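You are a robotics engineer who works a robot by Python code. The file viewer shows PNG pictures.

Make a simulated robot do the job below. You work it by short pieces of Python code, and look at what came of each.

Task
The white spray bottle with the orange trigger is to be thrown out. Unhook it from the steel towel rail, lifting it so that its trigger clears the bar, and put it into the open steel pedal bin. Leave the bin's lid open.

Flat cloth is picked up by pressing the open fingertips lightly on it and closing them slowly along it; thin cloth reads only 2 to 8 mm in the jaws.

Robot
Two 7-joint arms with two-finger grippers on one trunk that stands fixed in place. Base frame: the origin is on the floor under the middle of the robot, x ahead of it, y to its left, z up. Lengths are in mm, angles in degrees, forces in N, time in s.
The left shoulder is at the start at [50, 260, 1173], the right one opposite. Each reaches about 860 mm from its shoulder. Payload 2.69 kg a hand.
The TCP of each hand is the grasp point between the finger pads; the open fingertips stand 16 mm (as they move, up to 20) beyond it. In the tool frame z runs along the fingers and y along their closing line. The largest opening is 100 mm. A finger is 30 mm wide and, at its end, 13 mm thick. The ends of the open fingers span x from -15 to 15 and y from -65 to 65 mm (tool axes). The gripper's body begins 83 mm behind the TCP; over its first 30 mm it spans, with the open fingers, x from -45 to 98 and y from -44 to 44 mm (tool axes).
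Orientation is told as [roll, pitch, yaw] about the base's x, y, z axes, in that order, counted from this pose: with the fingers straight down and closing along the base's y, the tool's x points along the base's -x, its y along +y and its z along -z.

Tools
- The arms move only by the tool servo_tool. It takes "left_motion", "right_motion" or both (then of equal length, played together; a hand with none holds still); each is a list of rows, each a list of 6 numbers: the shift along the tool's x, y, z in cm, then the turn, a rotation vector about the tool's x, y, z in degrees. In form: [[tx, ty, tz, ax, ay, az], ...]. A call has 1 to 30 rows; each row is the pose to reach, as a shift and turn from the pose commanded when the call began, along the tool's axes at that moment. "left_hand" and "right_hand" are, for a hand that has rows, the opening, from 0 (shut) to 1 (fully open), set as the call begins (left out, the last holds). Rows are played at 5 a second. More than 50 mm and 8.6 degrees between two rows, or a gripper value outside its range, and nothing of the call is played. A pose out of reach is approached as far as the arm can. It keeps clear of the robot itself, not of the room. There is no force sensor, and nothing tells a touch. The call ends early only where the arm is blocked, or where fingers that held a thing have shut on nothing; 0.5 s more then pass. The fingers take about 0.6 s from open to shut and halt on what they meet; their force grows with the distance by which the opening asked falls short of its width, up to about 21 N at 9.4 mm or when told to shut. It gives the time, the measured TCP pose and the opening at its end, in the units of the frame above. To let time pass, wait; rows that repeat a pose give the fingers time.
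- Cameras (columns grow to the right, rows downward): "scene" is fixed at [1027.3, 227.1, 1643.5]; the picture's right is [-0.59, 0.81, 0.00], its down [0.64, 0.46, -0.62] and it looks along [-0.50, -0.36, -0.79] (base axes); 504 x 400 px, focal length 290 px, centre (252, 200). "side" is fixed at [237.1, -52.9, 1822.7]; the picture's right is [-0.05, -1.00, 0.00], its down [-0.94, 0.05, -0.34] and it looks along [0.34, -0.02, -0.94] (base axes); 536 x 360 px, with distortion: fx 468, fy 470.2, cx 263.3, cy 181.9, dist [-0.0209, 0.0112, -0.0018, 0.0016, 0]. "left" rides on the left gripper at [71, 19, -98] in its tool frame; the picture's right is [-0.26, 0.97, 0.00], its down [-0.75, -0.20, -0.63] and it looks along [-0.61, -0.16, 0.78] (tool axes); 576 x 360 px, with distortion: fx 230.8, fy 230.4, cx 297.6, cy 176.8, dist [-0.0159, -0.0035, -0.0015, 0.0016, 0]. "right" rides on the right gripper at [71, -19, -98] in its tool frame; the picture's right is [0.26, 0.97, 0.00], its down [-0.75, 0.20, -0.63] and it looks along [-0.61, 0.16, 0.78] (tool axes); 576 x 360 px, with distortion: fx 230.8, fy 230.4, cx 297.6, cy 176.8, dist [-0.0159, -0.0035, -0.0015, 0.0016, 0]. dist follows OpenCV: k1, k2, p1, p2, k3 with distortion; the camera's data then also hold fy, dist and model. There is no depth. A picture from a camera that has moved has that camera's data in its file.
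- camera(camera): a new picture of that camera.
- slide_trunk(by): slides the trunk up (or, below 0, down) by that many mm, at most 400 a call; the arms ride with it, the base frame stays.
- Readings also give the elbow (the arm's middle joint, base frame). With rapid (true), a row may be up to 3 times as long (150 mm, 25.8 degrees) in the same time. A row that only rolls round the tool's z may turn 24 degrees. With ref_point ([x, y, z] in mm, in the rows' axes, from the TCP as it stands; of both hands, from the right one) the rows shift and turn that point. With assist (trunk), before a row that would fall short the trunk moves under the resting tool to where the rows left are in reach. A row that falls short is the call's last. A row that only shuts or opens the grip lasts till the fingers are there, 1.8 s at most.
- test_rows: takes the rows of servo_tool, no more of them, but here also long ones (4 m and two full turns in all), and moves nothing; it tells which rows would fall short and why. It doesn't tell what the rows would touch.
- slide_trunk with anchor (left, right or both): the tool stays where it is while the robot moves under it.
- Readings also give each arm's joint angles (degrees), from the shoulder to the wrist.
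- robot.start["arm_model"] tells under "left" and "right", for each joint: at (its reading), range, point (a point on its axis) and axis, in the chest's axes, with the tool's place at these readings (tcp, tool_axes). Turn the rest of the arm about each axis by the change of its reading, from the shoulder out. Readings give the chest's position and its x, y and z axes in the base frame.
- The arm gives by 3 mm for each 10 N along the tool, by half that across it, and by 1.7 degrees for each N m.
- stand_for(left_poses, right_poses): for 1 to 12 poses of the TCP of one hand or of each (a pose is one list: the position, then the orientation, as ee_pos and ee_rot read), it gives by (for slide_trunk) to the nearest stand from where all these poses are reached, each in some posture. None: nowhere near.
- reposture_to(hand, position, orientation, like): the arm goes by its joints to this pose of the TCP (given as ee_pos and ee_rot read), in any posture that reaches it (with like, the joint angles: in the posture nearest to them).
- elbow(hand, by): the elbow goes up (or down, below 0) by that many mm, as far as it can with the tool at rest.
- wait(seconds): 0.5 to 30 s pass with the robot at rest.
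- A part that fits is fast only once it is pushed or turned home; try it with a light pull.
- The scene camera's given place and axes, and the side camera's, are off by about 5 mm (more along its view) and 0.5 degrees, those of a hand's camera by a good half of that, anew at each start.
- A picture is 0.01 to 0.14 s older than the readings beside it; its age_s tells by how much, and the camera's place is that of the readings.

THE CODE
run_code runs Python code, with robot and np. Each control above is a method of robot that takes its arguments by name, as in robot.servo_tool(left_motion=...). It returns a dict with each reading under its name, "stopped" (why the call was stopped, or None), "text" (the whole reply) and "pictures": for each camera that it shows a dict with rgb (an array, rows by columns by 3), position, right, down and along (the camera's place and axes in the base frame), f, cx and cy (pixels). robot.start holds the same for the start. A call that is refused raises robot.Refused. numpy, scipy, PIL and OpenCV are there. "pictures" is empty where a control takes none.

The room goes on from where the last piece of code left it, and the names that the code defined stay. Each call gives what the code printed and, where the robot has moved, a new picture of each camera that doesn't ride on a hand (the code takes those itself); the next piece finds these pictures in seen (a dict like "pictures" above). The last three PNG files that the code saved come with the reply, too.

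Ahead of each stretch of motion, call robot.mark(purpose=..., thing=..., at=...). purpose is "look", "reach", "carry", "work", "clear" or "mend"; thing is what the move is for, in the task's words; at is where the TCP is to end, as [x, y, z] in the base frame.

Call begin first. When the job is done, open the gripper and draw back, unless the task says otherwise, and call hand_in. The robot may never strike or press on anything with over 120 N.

Request:
begin()

```text
The code runs in /workdir/runs/start0.
time_s: 0.0
left_ee_pos: [524.0, 124.6, 1174.4]
left_ee_rot: [0.0, 0.0, 0.2]
left_opening: 99.9
left_joint angles: [112.4, 23.0, -88.0, 76.7, -72.0, 104.8, -123.5]
left_elbow: [339.6, 369.3, 1289.9]
right_ee_pos: [311.4, -543.4, 1207.3]
right_ee_rot: [0.0, -0.1, 0.0]
right_opening: 100.1
right_joint angles: [118.2, -8.0, 74.9, 98.7, 58.8, 102.6, 82.0]
right_elbow: [339.4, -234.2, 1332.1]
trunk travel left (down, up): [-231.0, 92.0]
chest position: [0.6, -0.4, 1172.0]
chest axes: [[1.0, 0.0004, 0.0], [-0.0004, 1.0, 0.0], [0.0, 0.0, 1.0]]
at 0 s; pictures: scene, side
```

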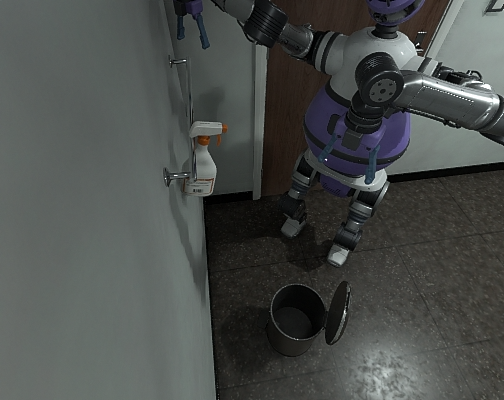

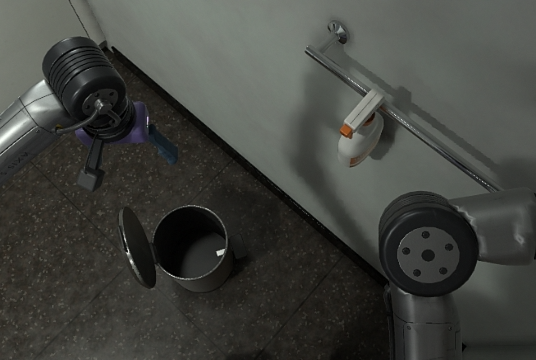

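```python
from PIL import Image
import cv2
print(robot.start.keys())
P={}
for c in ['scene','side','left','right']:
    r=robot.camera(camera=c)
    p=r['pictures'][c]; P[c]=p
    print(c,{k:v for k,v in p.items() if k!='rgb'})
def up(p,name,box=None,s=3,gamma=0.7):
    im=p['rgb']
    if box: im=im[box[1]:box[3],box[0]:box[2]]
    im=(255*(im/255.)**gamma).astype(np.uint8)
    Image.fromarray(im).resize((im.shape[1]*s,im.shape[0]*s),Image.BICUBIC).save(name)
up(P['scene'],'a.png',(140,40,260,220),6)
up(P['side'],'b.png',(290,10,440,190),6)
up(P['right'],'c.png',None,2)
print(robot.start['arm_model'])
```

```text
dict_keys(['stopped', 'text', 'time_s', 'left_ee_pos', 'left_ee_rot', 'left_opening', 'left_joint angles', 'left_elbow', 'right_ee_pos', 'right_ee_rot', 'right_opening', 'right_joint angles', 'right_elbow', 'trunk travel left (down, up)', 'chest position', 'chest axes', 'pictures', 'arm_model'])
scene {'position': array([1027.3,  227.1, 1643.5]), 'right': array([-0.5868,  0.8097,  0.    ]), 'down': array([ 0.6361,  0.461 , -0.6187]), 'along': array([-0.501 , -0.3631, -0.7856]), 'f': 289.5, 'cx': 252.0, 'cy': 200.0, 'age_s': 0.108}
side {'position': array([ 237.1,  -52.9, 1822.7]), 'right': array([-0.0538, -0.9986,  0.    ]), 'down': array([-0.9391,  0.0506, -0.34  ]), 'along': array([ 0.3395, -0.0183, -0.9404]), 'f': 468.0, 'cx': 263.3, 'cy': 181.9, 'fy': 470.2, 'dist': array([-0.0209,  0.0112, -0.0018,  0.0016,  0.    ]), 'model': 'radial', 'age_s': 0.129}
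left {'position': array([ 452.6,  143.6, 1274.7]), 'right': array([ 0.2564,  0.9666, -0.0011]), 'down': array([ 0.7501, -0.1983,  0.6308]), 'along': array([ 0.6096, -0.1626, -0.7759]), 'f': 230.8, 'cx': 297.6, 'cy': 176.8, 'fy': 230.4, 'dist': array([-0.0159, -0.0035, -0.0015,  0.0016,  0.    ]), 'model': 'radial', 'age_s': 0.112}
right {'position': array([ 239.3, -561.4, 1304.9]), 'right': array([-0.2579,  0.9662, -0.002 ]), 'down': array([0.7494, 0.2014, 0.6309]), 'along': array([ 0.6099,  0.1612, -0.7759]), 'f': 230.8, 'cx': 297.6, 'cy': 176.8, 'fy': 230.4, 'dist': array([-0.0159, -0.0035, -0.0015,  0.0016,  0.    ]), 'model': 'radial', 'age_s': 0.124}
{'left': {'at': [112.37, 22.99, -88.03, 76.68, -71.97, 104.81, -123.47], 'range': [[-66.0, 170.0], [-23.0, 147.0], [-147.0, 147.0], [2.0, 144.0], [-164.0, 164.0], [-115.0, 115.0], [-172.0, 172.0]], 'point': [[50.0, 191.4, 0.0], [50.0, 260.0, 0.0], [134.3, 298.7, 34.7], [337.9, 370.5, 119.2], [407.6, 299.8, 151.4], [523.9, 124.6, 207.1], [524.0, 124.6, 152.1]], 'axis': [[0.0, -1.0, 0.0], [-0.3805, 0.0, 0.9248], [-0.8513, -0.3905, -0.3503], [0.3927, -0.0316, -0.9191], [-0.5346, 0.8054, -0.2561], [0.8331, 0.5531, 0.0003], [-0.0005, 0.0003, 1.0]], 'slides': [False, False, False, False, False, False, False], 'tcp': [524.1, 124.5, 2.1], 'tool_axes': [[-1.0, -0.0019, -0.0005], [-0.0019, 1.0, -0.0003], [0.0005, -0.0003, -1.0]]}, 'right': {'at': [118.22, -8.01, 74.94, 98.73, 58.79, 102.6, 81.97], 'range': [[-66.0, 170.0], [-23.0, 147.0], [-147.0, 147.0], [2.0, 144.0], [-164.0, 164.0], [-115.0, 115.0], [-172.0, 172.0]], 'point': [[50.0, -191.4, 0.0], [50.0, -260.0, 0.0], [136.4, -246.2, 46.3], [337.9, -233.1, 160.4], [341.1, -332.2, 192.8], [311.4, -542.5, 240.3], [311.5, -542.5, 185.3]], 'axis': [[0.0, -1.0, 0.0], [0.4728, 0.0,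 -0.8812], [0.8726, 0.1394, 0.4682], [0.4885, -0.2573, -0.8338], [-0.1366, -0.9663, 0.2182], [0.9902, -0.1396, 0.0016], [0.0016, -0.0003, -1.0]], 'slides': [False, False, False, False, False, False, False], 'tcp': [311.7, -542.6, 35.3], 'tool_axes': [[-1.0, -0.0001, -0.0016], [-0.0001, 1.0, -0.0003], [0.0016, -0.0003, -1.0]]}}
at 0 s; pictures: a.png, b.png, c.png
```

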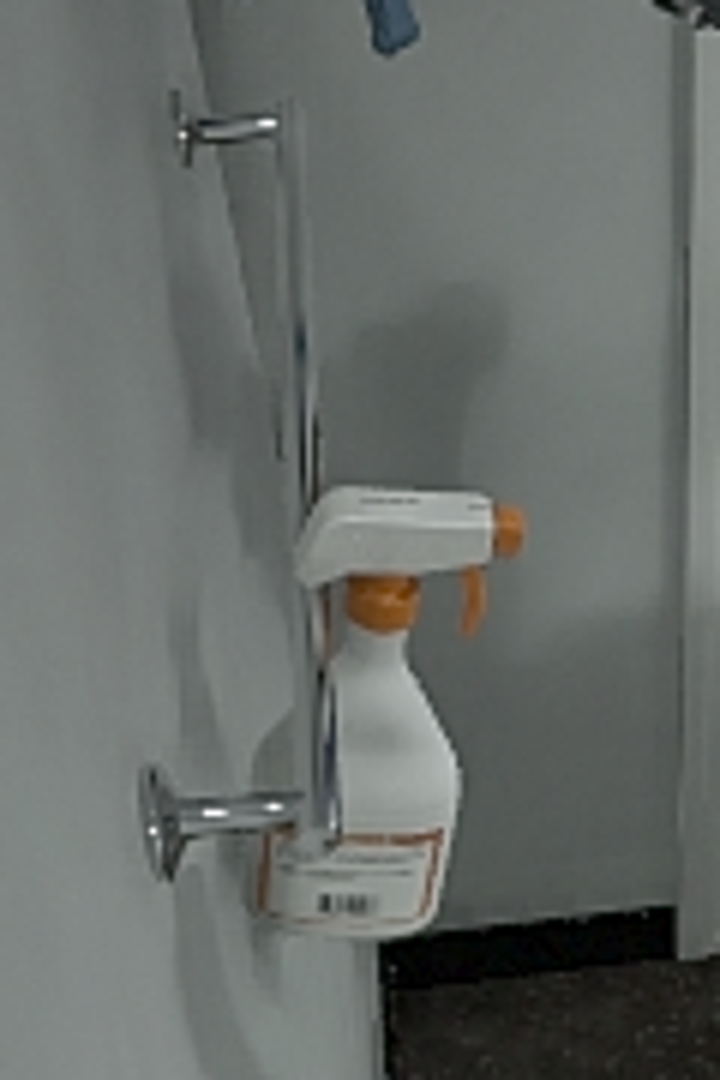

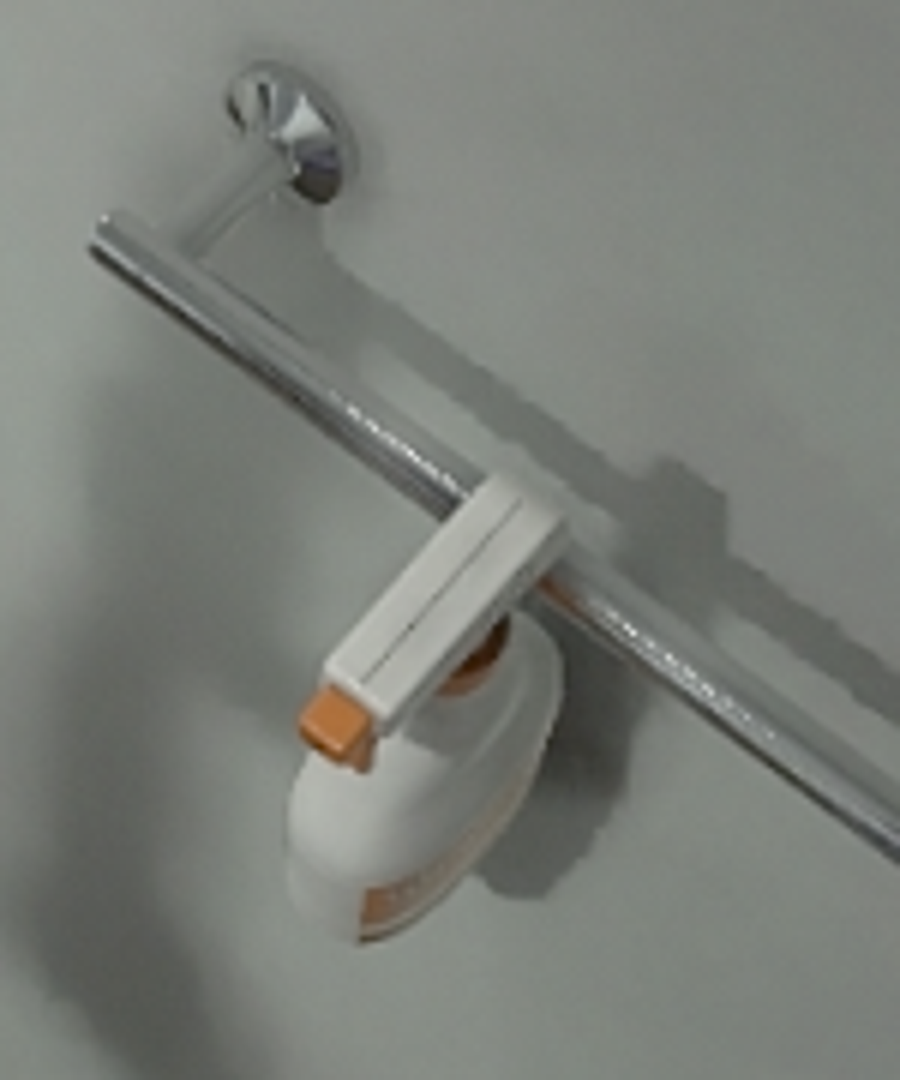

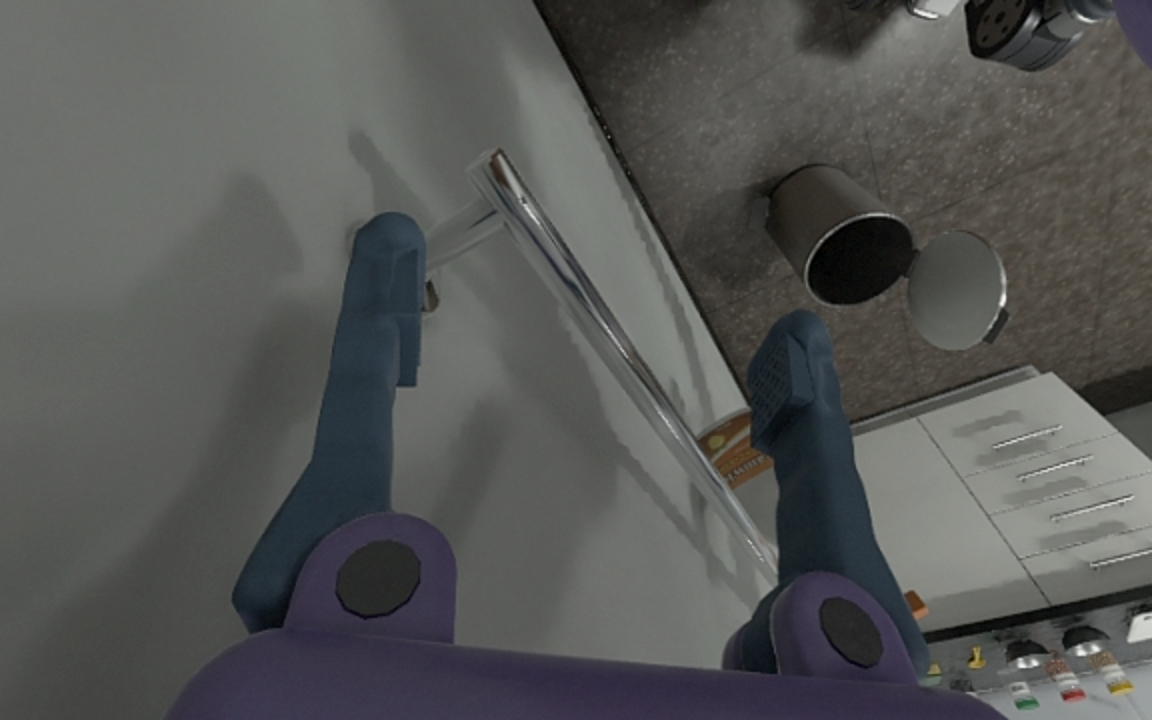

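```python
up(P['left'],'a.png',None,2)
up(P['scene'],'b.png',(240,250,380,380),6,0.6)
up(P['side'],'c.png',(100,180,270,310),6,0.6)
def ray(p,u,v):
    K=np.array([[p['f'],0,p['cx']],[0,p.get('fy',p['f']),p['cy']],[0,0,1.]])
    d=np.array(p.get('dist',np.zeros(5)),float)
    x,y=cv2.undistortPoints(np.array([[[u,v]]],float),K,d)[0,0]
    r=np.array(p['right'])*x+np.array(p['down'])*y+np.array(p['along'])
    return np.array(p['position'],float),r/np.linalg.norm(r)
def proj(p,X):
    X=np.atleast_2d(np.array(X,float))-p['position']
    c=np.stack([X@p['right'],X@p['down'],X@p['along']],1)
    K=np.array([[p['f'],0,p['cx']],[0,p.get('fy',p['f']),p['cy']],[0,0,1.]])
    d=np.array(p.get('dist',np.zeros(5)),float)
    return cv2.projectPoints(c,np.zeros(3),np.zeros(3),K,d)[0][:,0]
def tri(*obs):
    A=np.zeros((3,3));b=np.zeros(3);rs=[]
    for p,u,v in obs:
        o,r=ray(p,u,v);M=np.eye(3)-np.outer(r,r);A+=M;b+=M@o;rs.append((o,M))
    X=np.linalg.solve(A,b)
    return X.round(1),[round(float(np.linalg.norm(M@(X-o))),1) for o,M in rs]
def atz(p,u,v,z):
    o,r=ray(p,u,v);return (o+r*(z-o[2])/r[2]).round(1)
sc=lambda x,y:(P['scene'],140+(x+.5)/6-.5,40+(y+.5)/6-.5)
sd=lambda x,y:(P['side'],290+(x+.5)/6-.5,10+(y+.5)/6-.5)
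rt=lambda x,y:(P['right'],(x+.5)/2-.5,(y+.5)/2-.5)
print('rail far end',tri(sc(325,842),sd(100,232)))
print('rail near end',tri(sc(290,102),rt(485,160)))
print('far flange',tri(sc(155,822),sd(290,132)))
print('nozzle',tri(sc(524,532),sd(322,742)))
print('head front top',tri(sc(492,502),sd(352,686)))
print('head rear top',tri(sc(338,497),sd(522,498)))
print('collar',tri(sc(383,605),sd(470,650)))
print('trigger tip',tri(sc(467,634),sd(360,768)))
```

```text
rail far end (array([ 731.9, -156.5, 1130.3]), [1.8, 1.8])
rail near end (array([ 298.7, -588.5, 1135. ]), [2.0, 2.0])
far flange (array([ 764.3, -216.7, 1131.2]), [3.1, 3.1])
nozzle (array([ 554.5, -197.6, 1151.7]), [1.0, 1.0])
head front top (array([ 562.9, -205.2, 1168.8]), [2.8, 2.8])
head rear top (array([ 609.3, -252.8, 1179. ]), [1.9, 1.9])
collar (array([ 598.1, -250.1, 1113.9]), [0.4, 0.4])
trigger tip (array([ 573.7, -220.8, 1093.5]), [1.8, 1.8])
at 0 s; pictures: a.png, b.png, c.png
```

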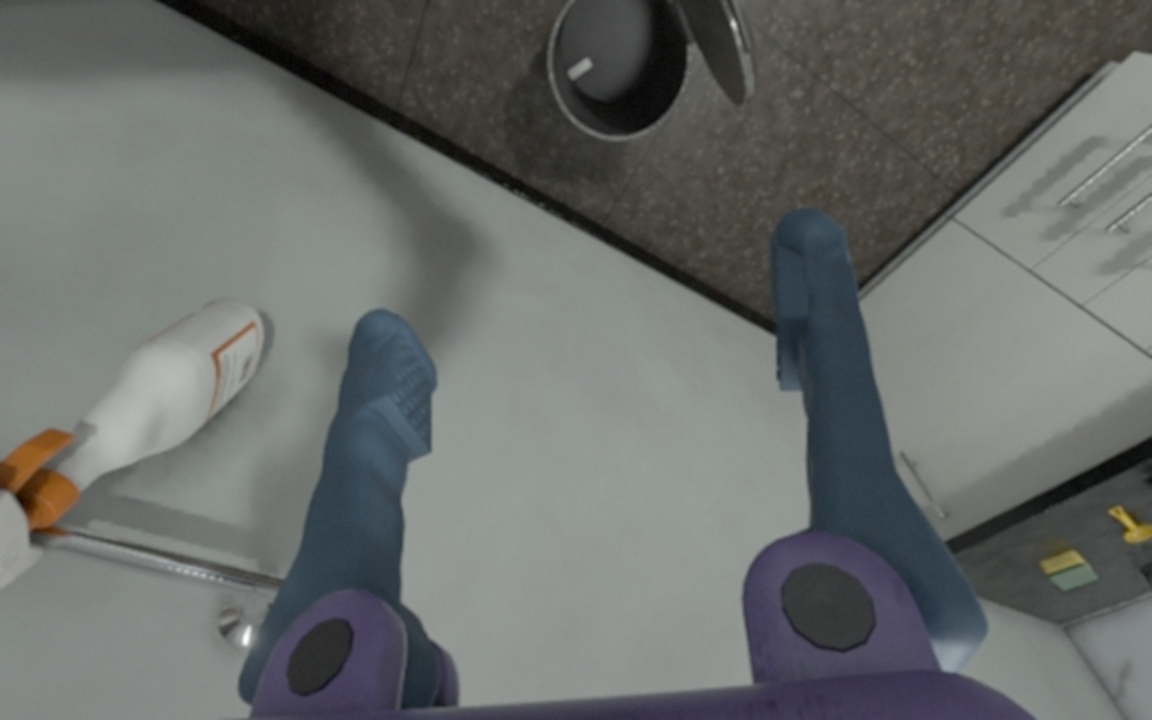

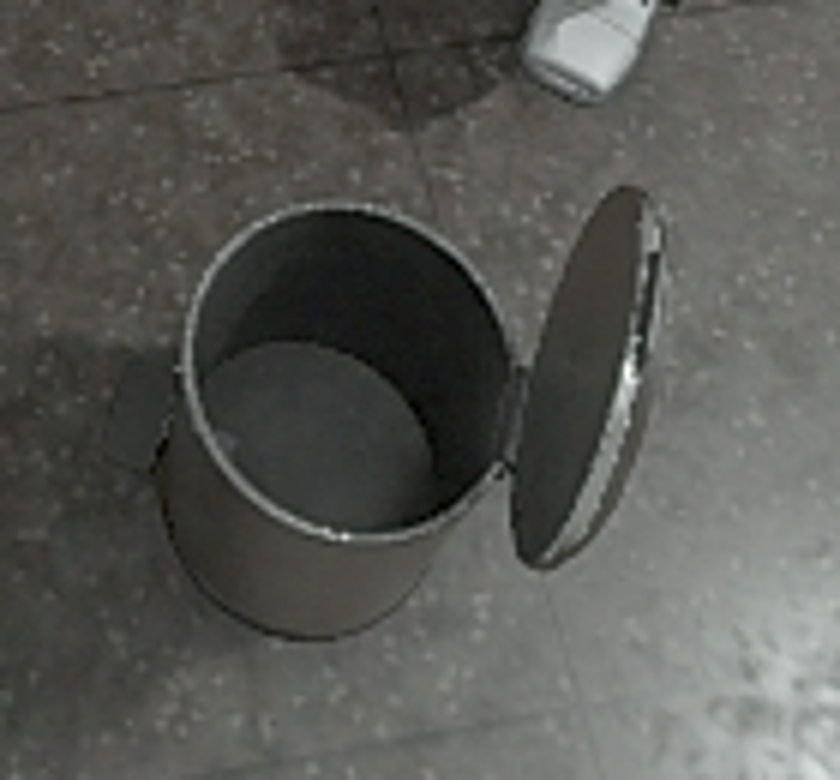

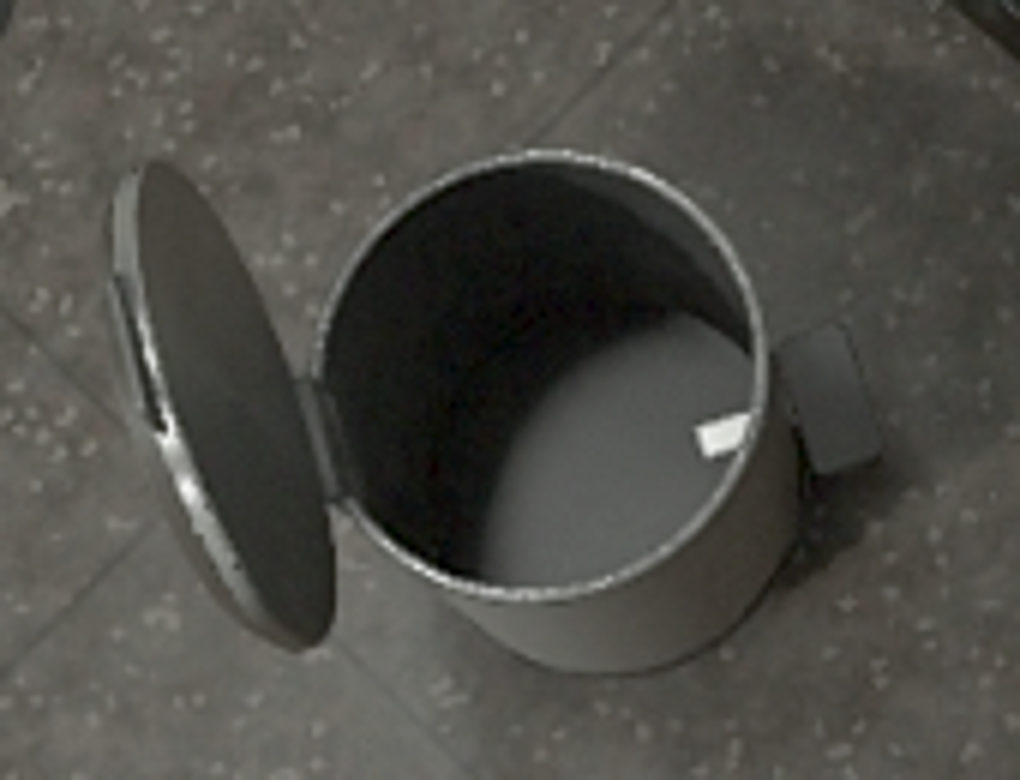

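```python
from scipy.optimize import least_squares
sc2=lambda x,y:(P['scene'],240+(x+.5)/6-.5,250+(y+.5)/6-.5)
sd2=lambda x,y:(P['side'],100+(x+.5)/6-.5,180+(y+.5)/6-.5)
lf=lambda x,y:(P['left'],(x+.5)/2-.5,(y+.5)/2-.5)
obs=[sc2(*a) for a in [(335,205),(240,243),(187,360),(230,470),(345,537),(440,517),(505,340),(440,243)]]+[sd2(*a) for a in [(545,156),(400,213),(320,360),(380,540),(510,595),(680,543),(761,370),(700,218)]]+[lf(*a) for a in [(550,60),(620,138),(575,120),(670,110)]]+[rt(*a) for a in [(806,270),(840,305),(880,214),(830,230)]]
def res(q):
    return [np.linalg.norm((lambda o,r:o+r*(q[2]-o[2])/r[2])(*ray(*ob))[:2]-q[:2])-q[3] for ob in obs]
s=least_squares(res,[600,200,300,120]);print(s.x,np.round(s.fun,1))
print('hinge',tri(sc2(517,415),sd2(318,440),rt(912,262)))
print('lid top',tri(sc2(645,320),sd2(140,350),rt(998,325)))
# wall frame
a=np.array([731.9-298.7,-156.5+588.5,0]);a/=np.linalg.norm(a);n=np.array([-a[1],a[0],0]);print(a,n)
O=np.array([731.9,-156.5,0])
def W(X):X=np.array(X)-O;return np.array([X@a,X@n,X[2]]).round(1)
for k,X in dict(flange=[764.3,-216.7,1131],noz=[554.5,-197.6,1151.7],hf=[562.9,-205.2,1168.8],hr=[609.3,-252.8,1179],col=[598.1,-250.1,1113.9],trig=[573.7,-220.8,1093.5]).items():print(k,W(X))
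def onplane(ob,aa):
    o,r=ray(*ob);t=(aa-(o-O)@a)/(r@a);return W(o+t*r)
for k,xy in dict(noz=(524,532),rear=(298,570),rear2=(305,588),colL=(347,600),colR=(420,600),neckL=(347,640),neckR=(405,645),shR=(460,775),shL=(255,760),botR=(435,925),botL=(255,915),trig=(467,634),trigtop=(472,570)).items():print(k,onplane(sc(*xy),-153))
for k,xy in dict(l1=(443,832),l2=(430,920),l3=(260,915),l4=(268,830)).items():print(k,onplane(sc(*xy),-153+18))
print('label',tri(sc(443,832),lf(215,355)),tri(sc(430,920),lf(255,323)))
print(W(tri(sc(443,832),lf(215,355))[0]),W(tri(sc(430,920),lf(255,323))[0]))
up(P['left'],'a.png',(0,130,160,310),6)
up(P['right'],'b.png',(320,150,480,360),5)
```

```text
[576.97798573 157.11686834 342.6671376  119.08594065] [ 3.3  3.5  6.   2.3 -1.5 -6.  -6.8 -2.1  5.6  9.9  9.8  5.2 -2.7 -7.6
 -9.8 -3.7  6.6 -4.2 -0.2 -7.7 -1.  -5.6  1.4  5.1]
hinge (array([543. , 274. , 349.9]), [6.8, 10.4, 5.8])
lid top (array([536.9, 302.7, 597. ]), [7.0, 5.9, 6.8])
[0.70808683 0.70612537 0.        ] [-0.70612537  0.70808683  0.        ]
flange [ -19.6  -65.5 1131. ]
noz [-154.6   96.2 1151.7]
hf [-154.1   84.9 1168.8]
hr [-154.8   18.4 1179. ]
col [-160.8   28.2 1113.9]
trig [-157.4   66.2 1093.5]
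noz [-153.    95.2 1153.6]
rear [-153.    -6.2 1145.2]
rear2 [-153.    -4.8 1134.8]
colL [-153.    12.6 1125.7]
colR [-153.    45.2 1121.4]
neckL [-153.     9.2 1102.4]
neckR [-153.    35.2 1095.7]
shR [-153.    52.3 1006.4]
shL [-153.   -46.2 1032.6]
botR [-153.    27.1  890.8]
botL [-153.   -67.8  917.3]
trig [-153.    64.6 1098.5]
trigtop [-153.    70.3 1135.5]
l1 [-135.    40.1  984.9]
l2 [-135.    25.9  916.9]
l3 [-135.   -61.6  937.5]
l4 [-135.   -45.8 1001.1]
label (array([ 604.1, -227.7,  979.4]), [0.5, 0.5]) (array([ 614.7, -238.1,  913.8]), [2.4, 2.4])
[-140.8   39.8  979.4] [-140.6   25.   913.8]
at 0 s; pictures: a.png, b.png
```

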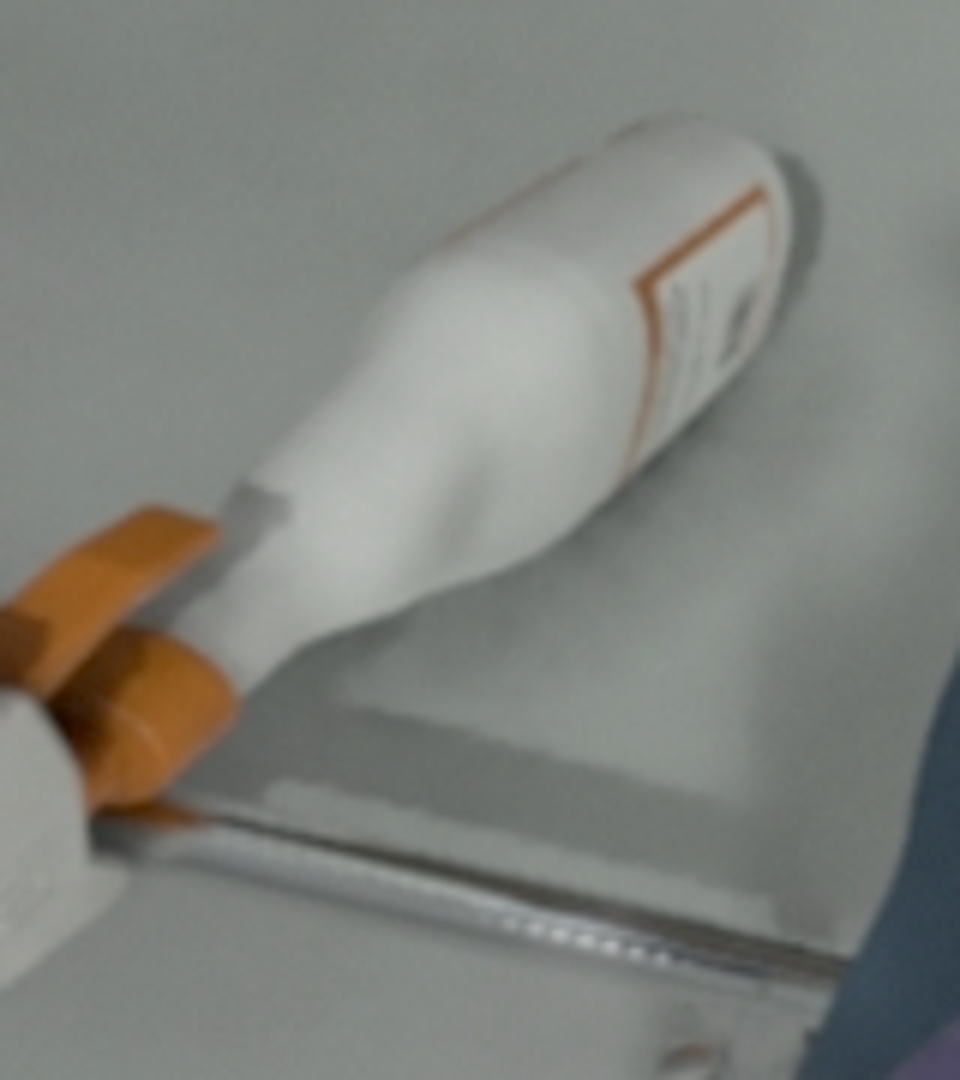

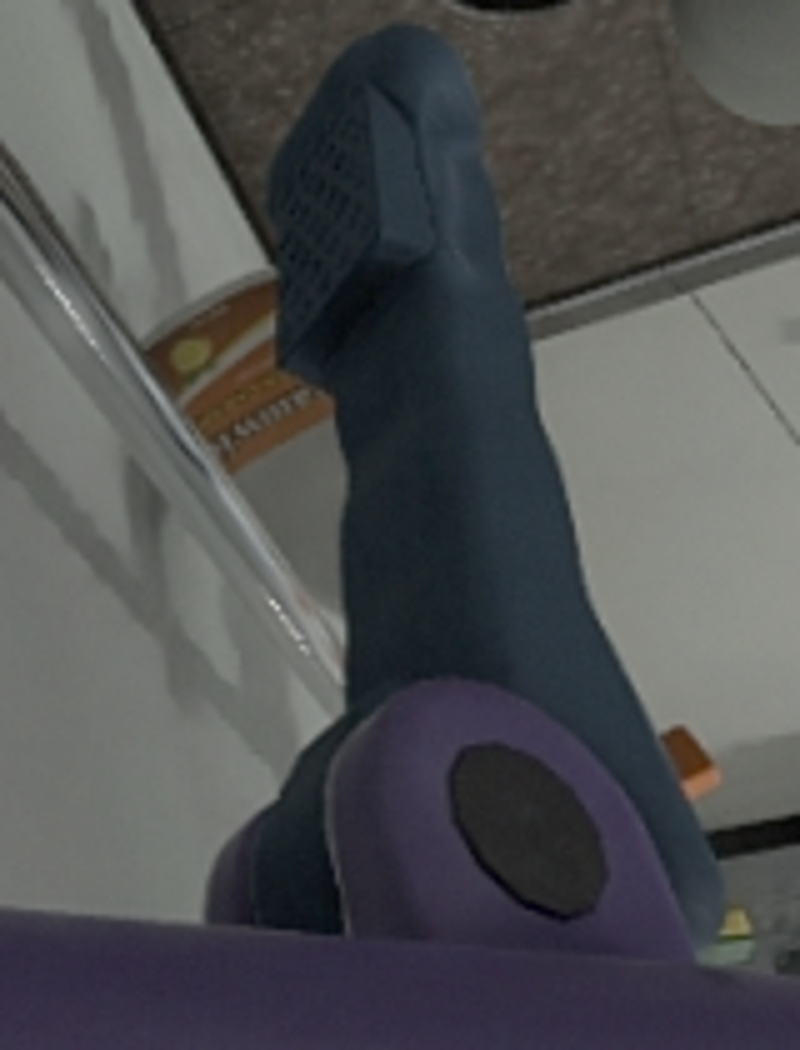

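```python
from scipy.spatial.transform import Rotation as Rot, Slerp
R0=np.diag([-1.,1,-1])
def Rof(rpy): return Rot.from_euler('xyz',rpy,degrees=True).as_matrix()@R0
def rpy(R): return Rot.from_matrix(R@R0.T).as_euler('xyz',degrees=True)
Z=np.array([0,0,1.])
def B(aa,nn,z): return O+aa*a+nn*n+z*Z
def Rt(head,tilt):
    h=np.array([np.cos(np.radians(head)),np.sin(np.radians(head)),0]);t=np.radians(tilt)
    z=h*np.sin(t)-Z*np.cos(t);x=h*np.cos(t)+Z*np.sin(t)
    return np.stack([x,np.cross(z,x),z],1)
def rows(p0,Rc,poses):
    return [list(map(float,np.r_[Rc.T@(p-p0)/10,Rot.from_matrix(Rc.T@R).as_rotvec(degrees=True)])) for p,R in poses]
def pose(r,h): return np.array(r[h+'_ee_pos'],float),Rof(r[h+'_ee_rot'])
def steps(p0,Rc,poses):
    out=[]
    for p,R in poses:
        out.append((round(float(np.linalg.norm(p-p0)),1),round(float(np.degrees(Rot.from_matrix(Rc.T@R).magnitude())),1)));p0,Rc=p,R
    return out
AM=robot.start['arm_model']
def fk(h,q,chest):
    m=AM[h];R=np.eye(3);t=np.zeros(3);pts=[];ax=[]
    for i in range(7):
        p=np.array(m['point'][i]);u=np.array(m['axis'][i])
        pts.append(R@p+t+chest);ax.append(R@u)
        Ri=Rot.from_rotvec(u*np.radians(q[i]-m['at'][i])).as_matrix()
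        t=t+R@(p-Ri@p);R=R@Ri
    return R@np.array(m['tcp'])+t+chest,R@np.array(m['tool_axes']).T,np.array(pts),np.array(ax)
def ik(h,p,R,chest,q0):
    rg=np.array(AM[h]['range'])
    def f(q):
        pp,RR,_,_=fk(h,q,chest)
        return np.r_[pp-p,5*Rot.from_matrix(R.T@RR).as_rotvec(degrees=True),0.01*(q-q0)]
    s=least_squares(f,np.clip(q0,rg[:,0]+.1,rg[:,1]-.1),bounds=(rg[:,0],rg[:,1]));return s.x,np.linalg.norm(s.fun[:6])
Rg=Rt(-45.1,45);pg=B(-154.5,40,1160);print(pg,rpy(Rg))
q0=np.array(AM['left']['at'])
q,e=ik('left',pg,Rg,np.array([0,0,1172.]),q0+[0,0,0,0,0,-40,135]);print(q.round(),e)
print(robot.stand_for(left_poses=[list(map(float,np.r_[pg,rpy(Rg)]))])['text'])
for hd in [-10,0,10]:
  for tl in [28,32,38]:
    for z in [300,285,275]:
        qq,e=ik('left',np.array([577,157,z]),Rt(hd,tl),np.array([0,0,941.]),np.array([50,0,-60,30,-90,20,0.]))
        print(hd,tl,z,qq.round(),round(e,1))
for z in [330,300,285]:
    print(z,robot.stand_for(left_poses=[list(map(float,np.r_[577,157,z,rpy(Rt(-5,32))]))])['text'])
# head width
for xy in [(328,668),(380,708),(492,478),(548,520)]: print(W(atz(*sd(*xy),1174)))
```

```text
[ 594.25556979 -237.27289665 1160.        ] [-1.27222187e-14  4.50000000e+01  1.34900000e+02]
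[110. -16. -97.  49. -85.  52.  26.] 0.0018764365338628417
by: 0.0
-10 28 300 [  39.    7.  -74.   31. -147.   27.   36.] 0.0
-10 28 285 [  41.    1.  -82.   18. -135.   20.   30.] 0.0
-10 28 275 [  41.   -4.  -85.    7. -119.   15.   17.] 4.1
-10 32 300 [  35.    7.  -64.   34. -160.   25.   38.] 0.0
-10 32 285 [  37.    3.  -70.   23. -154.   19.   37.] 0.0
-10 32 275 [  40.   -4.  -85.    7. -126.   11.   24.] 1.2
-10 38 300 [  51.    5. -131.   33. -164.   16.  108.] 7.1
-10 38 285 [  48.   -0. -138.   22. -164.   11.  115.] 4.9
-10 38 275 [  38.   -6.  -81.    2. -159.    2.   51.] 0.1
0 28 300 [  39.    5.  -75.   30. -155.   30.   53.] 0.0
0 28 285 [  42.   -2.  -86.   15. -142.   22.   50.] 0.0
0 28 275 [  42.   -6.  -91.    7. -131.   18.   44.] 5.5
0 32 300 [  38.    6.  -77.   32. -164.   29.   63.] 0.0
0 32 285 [  38.    1.  -76.   21. -163.   22.   60.] 0.0
0 32 275 [  41.   -6.  -93.    7. -143.   15.   58.] 2.9
0 38 300 [  49.    5. -123.   34. -164.   25.  108.] 0.0
0 38 285 [  45.    1. -119.   23. -164.   20.  104.] 0.0
0 38 275 [  40.   -6. -109.    7. -164.   12.   93.] 1.2
10 28 300 [  41.    2.  -81.   26. -156.   33.   68.] 0.0
10 28 285 [  43.   -7.  -96.    7. -136.   23.   62.] 2.0
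10 28 275 [  42.   -7.  -96.    7. -137.   23.   63.] 9.1
10 32 300 [  41.    3.  -84.   28. -164.   33.   78.] 0.0
10 32 285 [  42.   -6.  -96.   10. -151.   23.   76.] 0.0
10 32 275 [  41.   -7. -100.    7. -147.   21.   76.] 7.0
10 38 300 [  45.    2. -110.   30. -164.   32.  104.] 0.0
10 38 285 [  41.   -4. -107.   14. -164.   24.   99.] 0.0
10 38 275 [  40.   -8. -109.    7. -161.   20.   98.] 6.1
330 by: None
300 by: None
285 by: None
[-146.5   90.6 1174. ]
[-163.6   90.6 1174. ]
[-143.9   17.8 1174. ]
[-162.5   18.  1174. ]
at 0 s; pictures: scene, side
```

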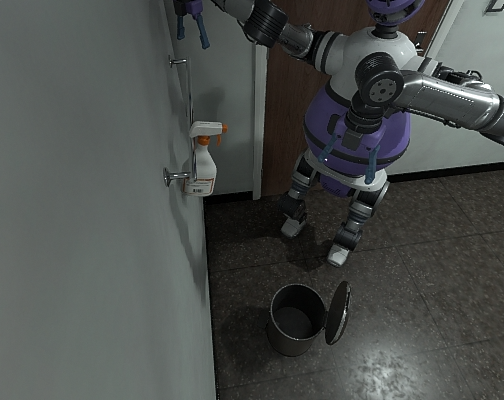

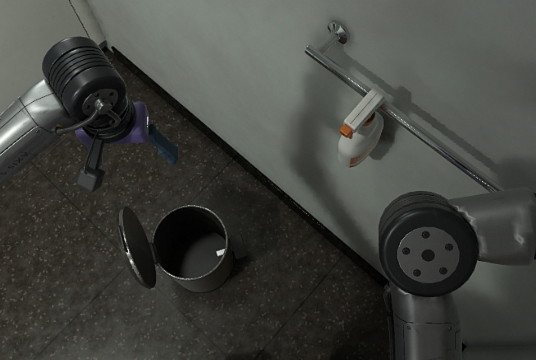

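```python
for hd,tl in [(-5,32),(-10,20),(-10,10),(-10,45)]:
    out=[]
    for z in [500,420,380,360,340,320,300]:
        out.append((z,robot.stand_for(left_poses=[list(map(float,np.r_[577,157,z,rpy(Rt(hd,tl))]))])['by']))
    print(hd,tl,out)
out=[]
for z in [500,420,380,360,340,320,300]:
    out.append((z,robot.stand_for(left_poses=[list(map(float,np.r_[550,157,z,rpy(Rt(-10,25))]))])['by']))
print(out)
```

```text
-5 32 [(500, -200.0), (420, -200.0), (380, -200.0), (360, -200.0), (340, None), (320, None), (300, None)]
-10 20 [(500, -200.0), (420, -200.0), (380, -200.0), (360, None), (340, None), (320, None), (300, None)]
-10 10 [(500, -200.0), (420, -200.0), (380, None), (360, None), (340, None), (320, None), (300, None)]
-10 45 [(500, -200.0), (420, -200.0), (380, -200.0), (360, -200.0), (340, None), (320, None), (300, None)]
[(500, -200.0), (420, -200.0), (380, -200.0), (360, -200.0), (340, -200.0), (320, None), (300, None)]
at 0 s; pictures: scene, side
```

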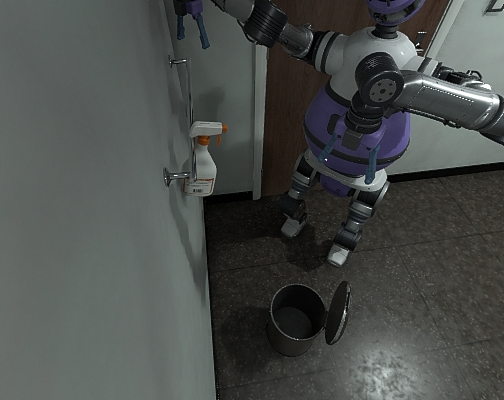

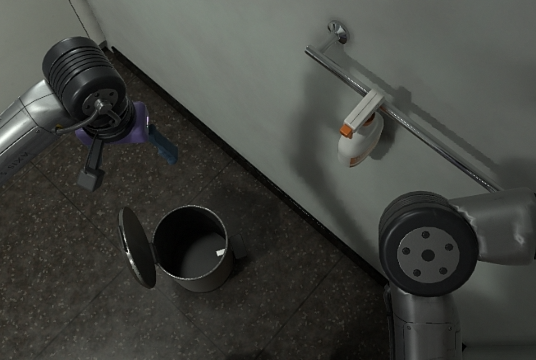

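```python
def ease(N,r=0.2):
    t=(np.arange(N)+.5)/N;v=np.minimum(1,np.minimum(t,1-t)/r);return np.cumsum(v)/v.sum()
def line(p0,Ra,p1,Rb,N,r=0.2):
    sl=Slerp([0,1],Rot.from_matrix([Ra,Rb]))
    return [(p0+(p1-p0)*s,sl(min(s,1)).as_matrix()) for s in ease(N,r)]
pL,RL=pose(robot.start,'left')
pre=pg-85*Rg[:,2]
path=line(pL,RL,pre,Rg,20,0.15)
print(steps(pL,RL,path))
rw=rows(pL,RL,path)
t=robot.test_rows(left_motion=rows(pL,RL,path+[(pg-40*Rg[:,2],Rg),(pg,Rg),(pg+25*Z+6*n,Rg),(pg+60*Z+50*n,Rg)]));print(t['text'])
```

```text
[(3.2, 1.4), (9.5, 4.1), (15.9, 6.8), (19.0, 8.1), (19.0, 8.1), (19.0, 8.1), (19.0, 8.1), (19.0, 8.1), (19.0, 8.1), (19.0, 8.1), (19.0, 8.1), (19.0, 8.1), (19.0, 8.1), (19.0, 8.1), (19.0, 8.1), (19.0, 8.1), (19.0, 8.1), (15.9, 6.8), (9.5, 4.1), (3.2, 1.4)]
every row is in reach
at 0 s; pictures: scene, side
```

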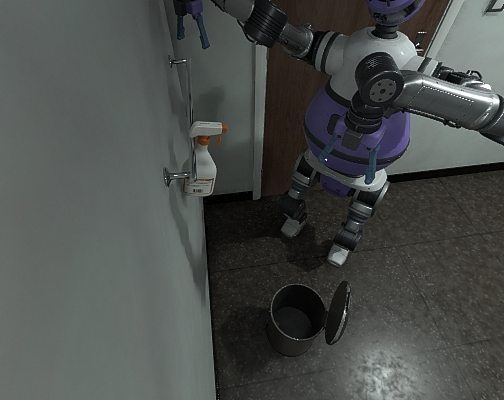

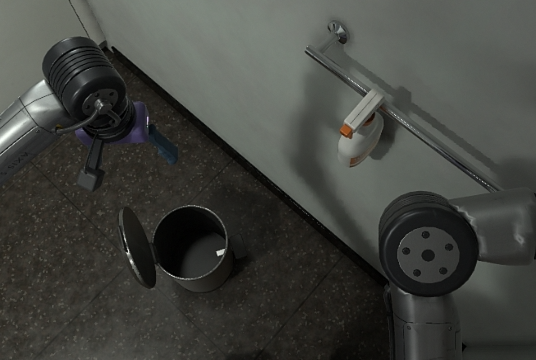

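```python
robot.mark(purpose='reach',thing='white spray bottle',at=[float(v) for v in pg])
r=robot.servo_tool(left_motion=rw,left_hand=0.65);print(r['text'])
cL=(pre,Rg)
P1={c:robot.camera(camera=c)['pictures'][c] for c in ['left','scene','side','right']}
up(P1['left'],'a.png',None,2,0.9)
up(P1['scene'],'b.png',(160,60,300,210),6)
print(proj(P1['left'],[pg,B(-154.5,85,1169),B(-154.5,18,1179),B(-154.5,0,1132)])*2)
```

```text
time_s: 4.3
left_ee_pos: [551.3, -195.6, 1219.6]
left_ee_rot: [-0.2, 45.0, 134.9]
left_opening: 64.9
left_joint angles: [122.1, -6.3, -99.3, 66.6, -78.8, 52.0, 33.4]
left_elbow: [324.9, 204.8, 1344.7]
right_ee_pos: [311.5, -543.5, 1207.1]
right_ee_rot: [0.0, -0.1, 0.0]
right_opening: 100.1
right_joint angles: [118.1, -8.1, 75.0, 98.8, 58.9, 102.5, 81.9]
right_elbow: [339.4, -234.2, 1332.1]
left joints allow a turn about the tool's z of: [200.0, -140.0]
trunk travel left (down, up): [-231.0, 92.0]
chest position: [0.1, -0.2, 1174.1]
chest axes: [[1.0, 0.0, 0.0], [0.0, 1.0, 0.0001], [0.0, -0.0001, 1.0]]
[[596.8753433  209.20334888]
 [614.20178462 311.25189412]
 [577.11673317 134.64631028]
 [592.30444927 154.11307166]]
at 4 s; pictures: scene, side, a.png, b.png
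```

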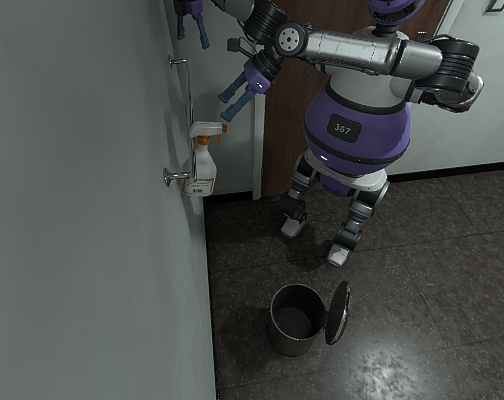

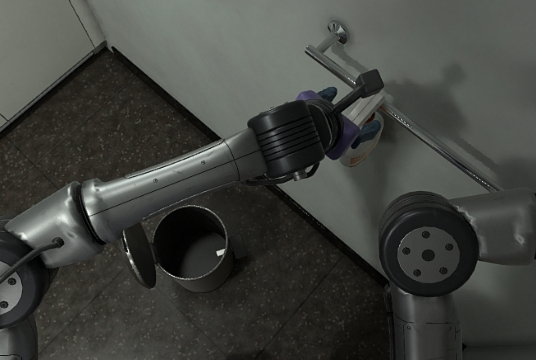

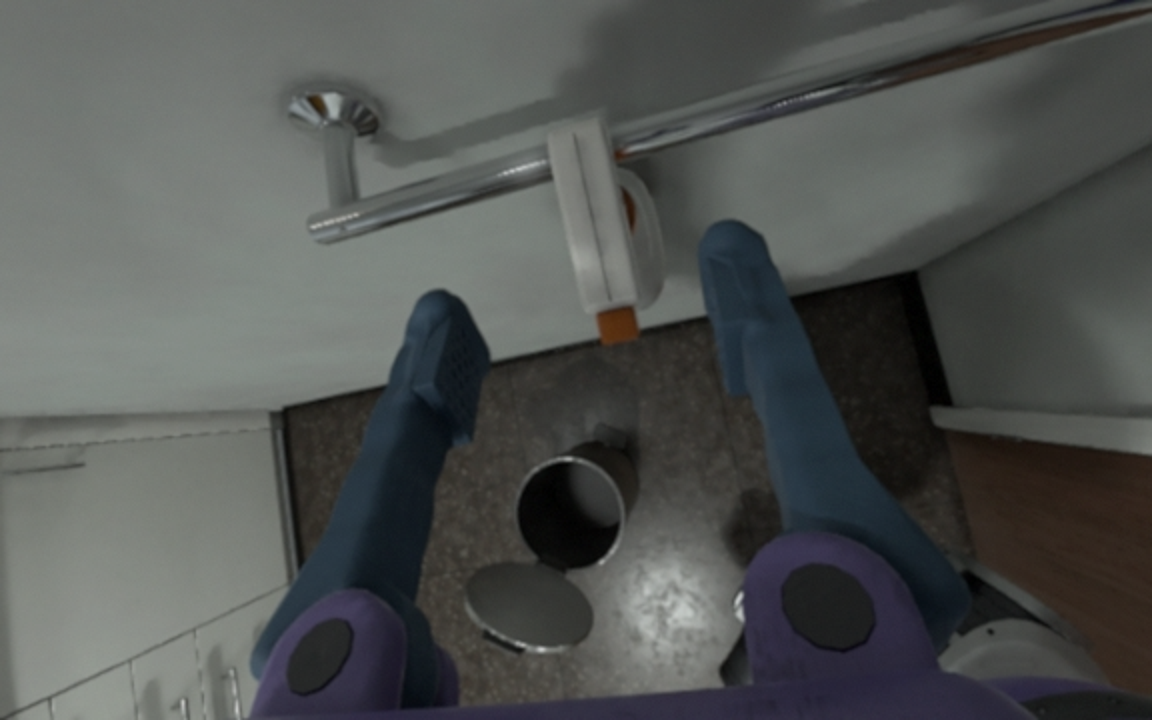

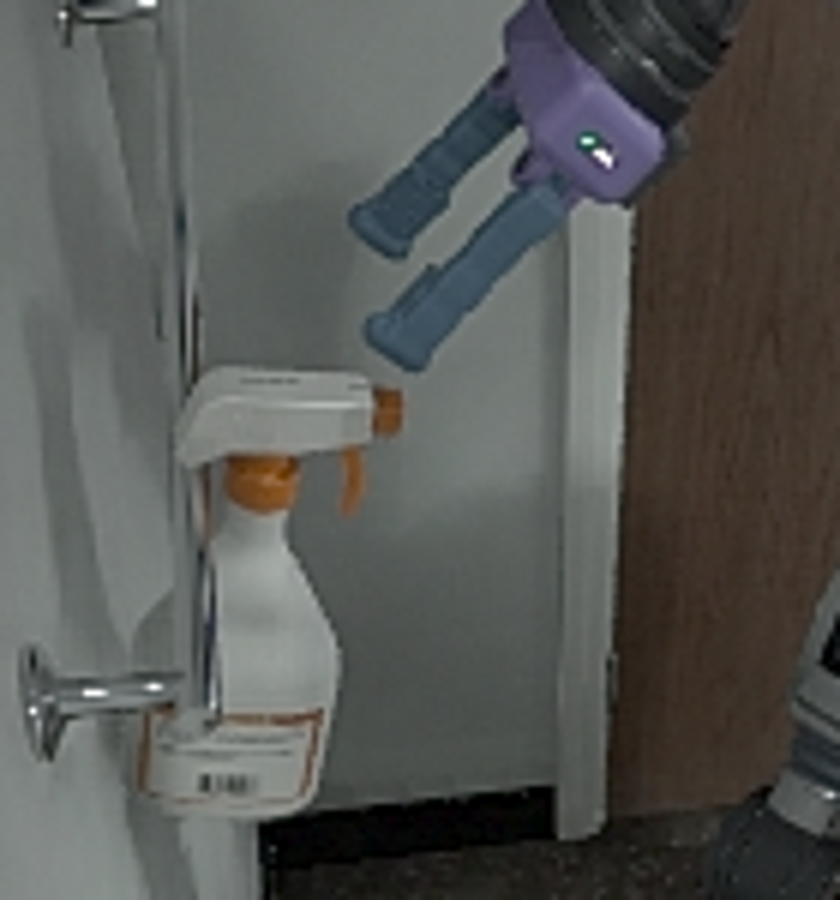

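```python
l1=lambda x,y:(P1['left'],(x+.5)/2-.5,(y+.5)/2-.5)
def show(name,*o):
    X,e=tri(*o);print(name,W(X),e)
show('rail end',l1(312,228),sc(325,842),sd(100,232))
show('flange',l1(333,110),sc(155,822),sd(290,132),lf(245,625))
show('head front top',l1(609,305),sc(492,502),sd(352,686))
show('head rear top',l1(575,133),sc(338,497),sd(522,498))
for xy in [(553,180),(617,170),(572,270),(634,258)]:print(W(atz(*l1(*xy),1168)))
def overlay(p,name,box,s,pts,gamma=0.8):
    im=p['rgb'][box[1]:box[3],box[0]:box[2]];im=(255*(im/255.)**gamma).astype(np.uint8)
    im=cv2.resize(im,None,fx=s,fy=s,interpolation=cv2.INTER_CUBIC)
    for u,v in proj(p,pts):cv2.circle(im,(int((u-box[0]+.5)*s),int((v-box[1]+.5)*s)),3,(255,0,0),-1)
    Image.fromarray(im).save(name)
pm,Rm=pose(r,'left')
pts=[pg+14*a]+[pg+14*a+Rg@np.array([x,0,z]) for x in(-15,15) for z in (-15,16)]+[pm+Rm@np.array([x,y,18]) for x in(-15,15) for y in(-39,39)]
overlay(P1['scene'],'a.png',(175,85,255,165),12,pts)
circ=lambda q:[[q[0]+q[3]*np.cos(t),q[1]+q[3]*np.sin(t),q[2]] for t in np.linspace(0,2*np.pi,24,endpoint=False)]
overlay(P1['left'],'b.png',(220,200,340,335),7,circ(s.x))
```

```text
rail end [ 6.0000e-01 -8.0000e-01  1.1319e+03] [2.7, 0.6, 3.3]
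flange [ -22.4  -64.5 1133.9] [1.9, 4.2, 4.7, 6.3]
head front top [-153.5   83.9 1169.1] [1.9, 2.1, 3.7]
head rear top [-154.3   18.2 1179.6] [0.9, 1.6, 2.3]
[-140.    26.7 1168. ]
[-165.9   29.8 1168. ]
[-141.1   64.9 1168. ]
[-165.6   66.  1168. ]
at 4 s; pictures: a.png, b.png
```

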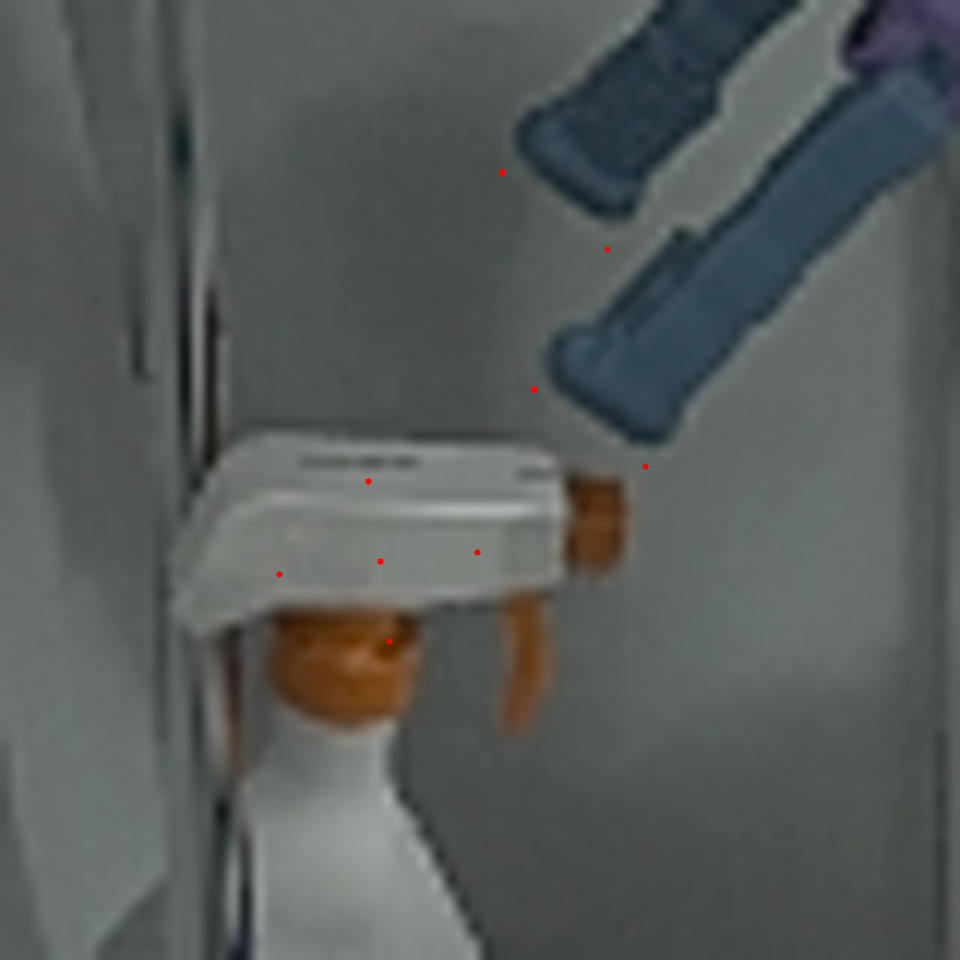

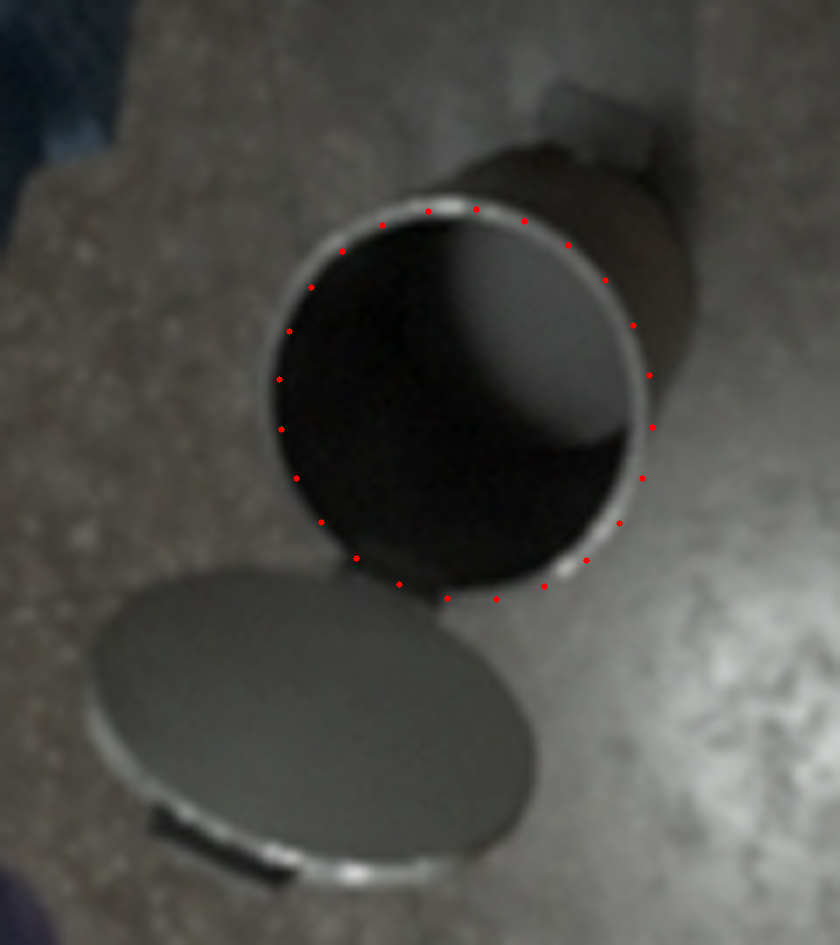

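```python
pg=B(-153.5,39,1160)
def goL(path,hand=None,**k):
    global cL
    kw=dict(left_motion=rows(*cL,path),**k)
    if hand is not None: kw['left_hand']=hand
    r=robot.servo_tool(**kw);cL=path[-1];print(r['stopped'],r['text']);return r
robot.mark(purpose='reach',thing='white spray bottle',at=[float(v) for v in pg])
r=goL(line(*cL,pg,Rg,6,0.35))
if r['stopped'] is None:
    r=goL([cL],0.0)
P2={c:robot.camera(camera=c)['pictures'][c] for c in ['left','scene']}
up(P2['left'],'a.png',None,2,0.9)
up(P2['scene'],'b.png',(160,70,280,210),7)
```

```text
None time_s: 5.9
left_ee_pos: [594.8, -239.1, 1162.2]
left_ee_rot: [0.1, 45.0, 134.8]
left_opening: 64.9
left_joint angles: [112.7, -16.9, -101.3, 49.0, -79.7, 49.2, 25.4]
left_elbow: [337.5, 146.3, 1292.2]
right_ee_pos: [311.4, -543.5, 1207.2]
right_ee_rot: [0.0, -0.1, 0.0]
right_opening: 100.1
right_joint angles: [118.1, -8.1, 75.0, 98.8, 58.9, 102.5, 81.9]
right_elbow: [339.4, -234.2, 1332.1]
left joints allow a turn about the tool's z of: [190.0, -150.0]
trunk travel left (down, up): [-231.0, 92.0]
chest position: [0.1, -0.2, 1174.1]
chest axes: [[1.0, 0.0, 0.0], [0.0, 1.0, 0.0001], [0.0, -0.0001, 1.0]]
None time_s: 6.7
left_ee_pos: [594.5, -239.0, 1162.2]
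left_ee_rot: [-0.1, 45.0, 134.6]
left_opening: 24.6
left_joint angles: [112.8, -16.9, -101.3, 49.2, -79.7, 49.2, 25.4]
left_elbow: [337.5, 146.3, 1292.2]
right_ee_pos: [311.4, -543.5, 1207.2]
right_ee_rot: [0.0, -0.1, 0.0]
right_opening: 100.1
right_joint angles: [118.1, -8.0, 75.0, 98.8, 58.9, 102.5, 81.9]
right_elbow: [339.4, -234.2, 1332.1]
left joints allow a turn about the tool's z of: [190.0, -150.0]
trunk travel left (down, up): [-231.0, 92.0]
chest position: [0.1, -0.1, 1174.0]
chest axes: [[1.0, 0.0, 0.0], [0.0, 1.0, 0.0], [0.0, 0.0, 1.0]]
at 7 s; pictures: scene, side, a.png, b.png
```

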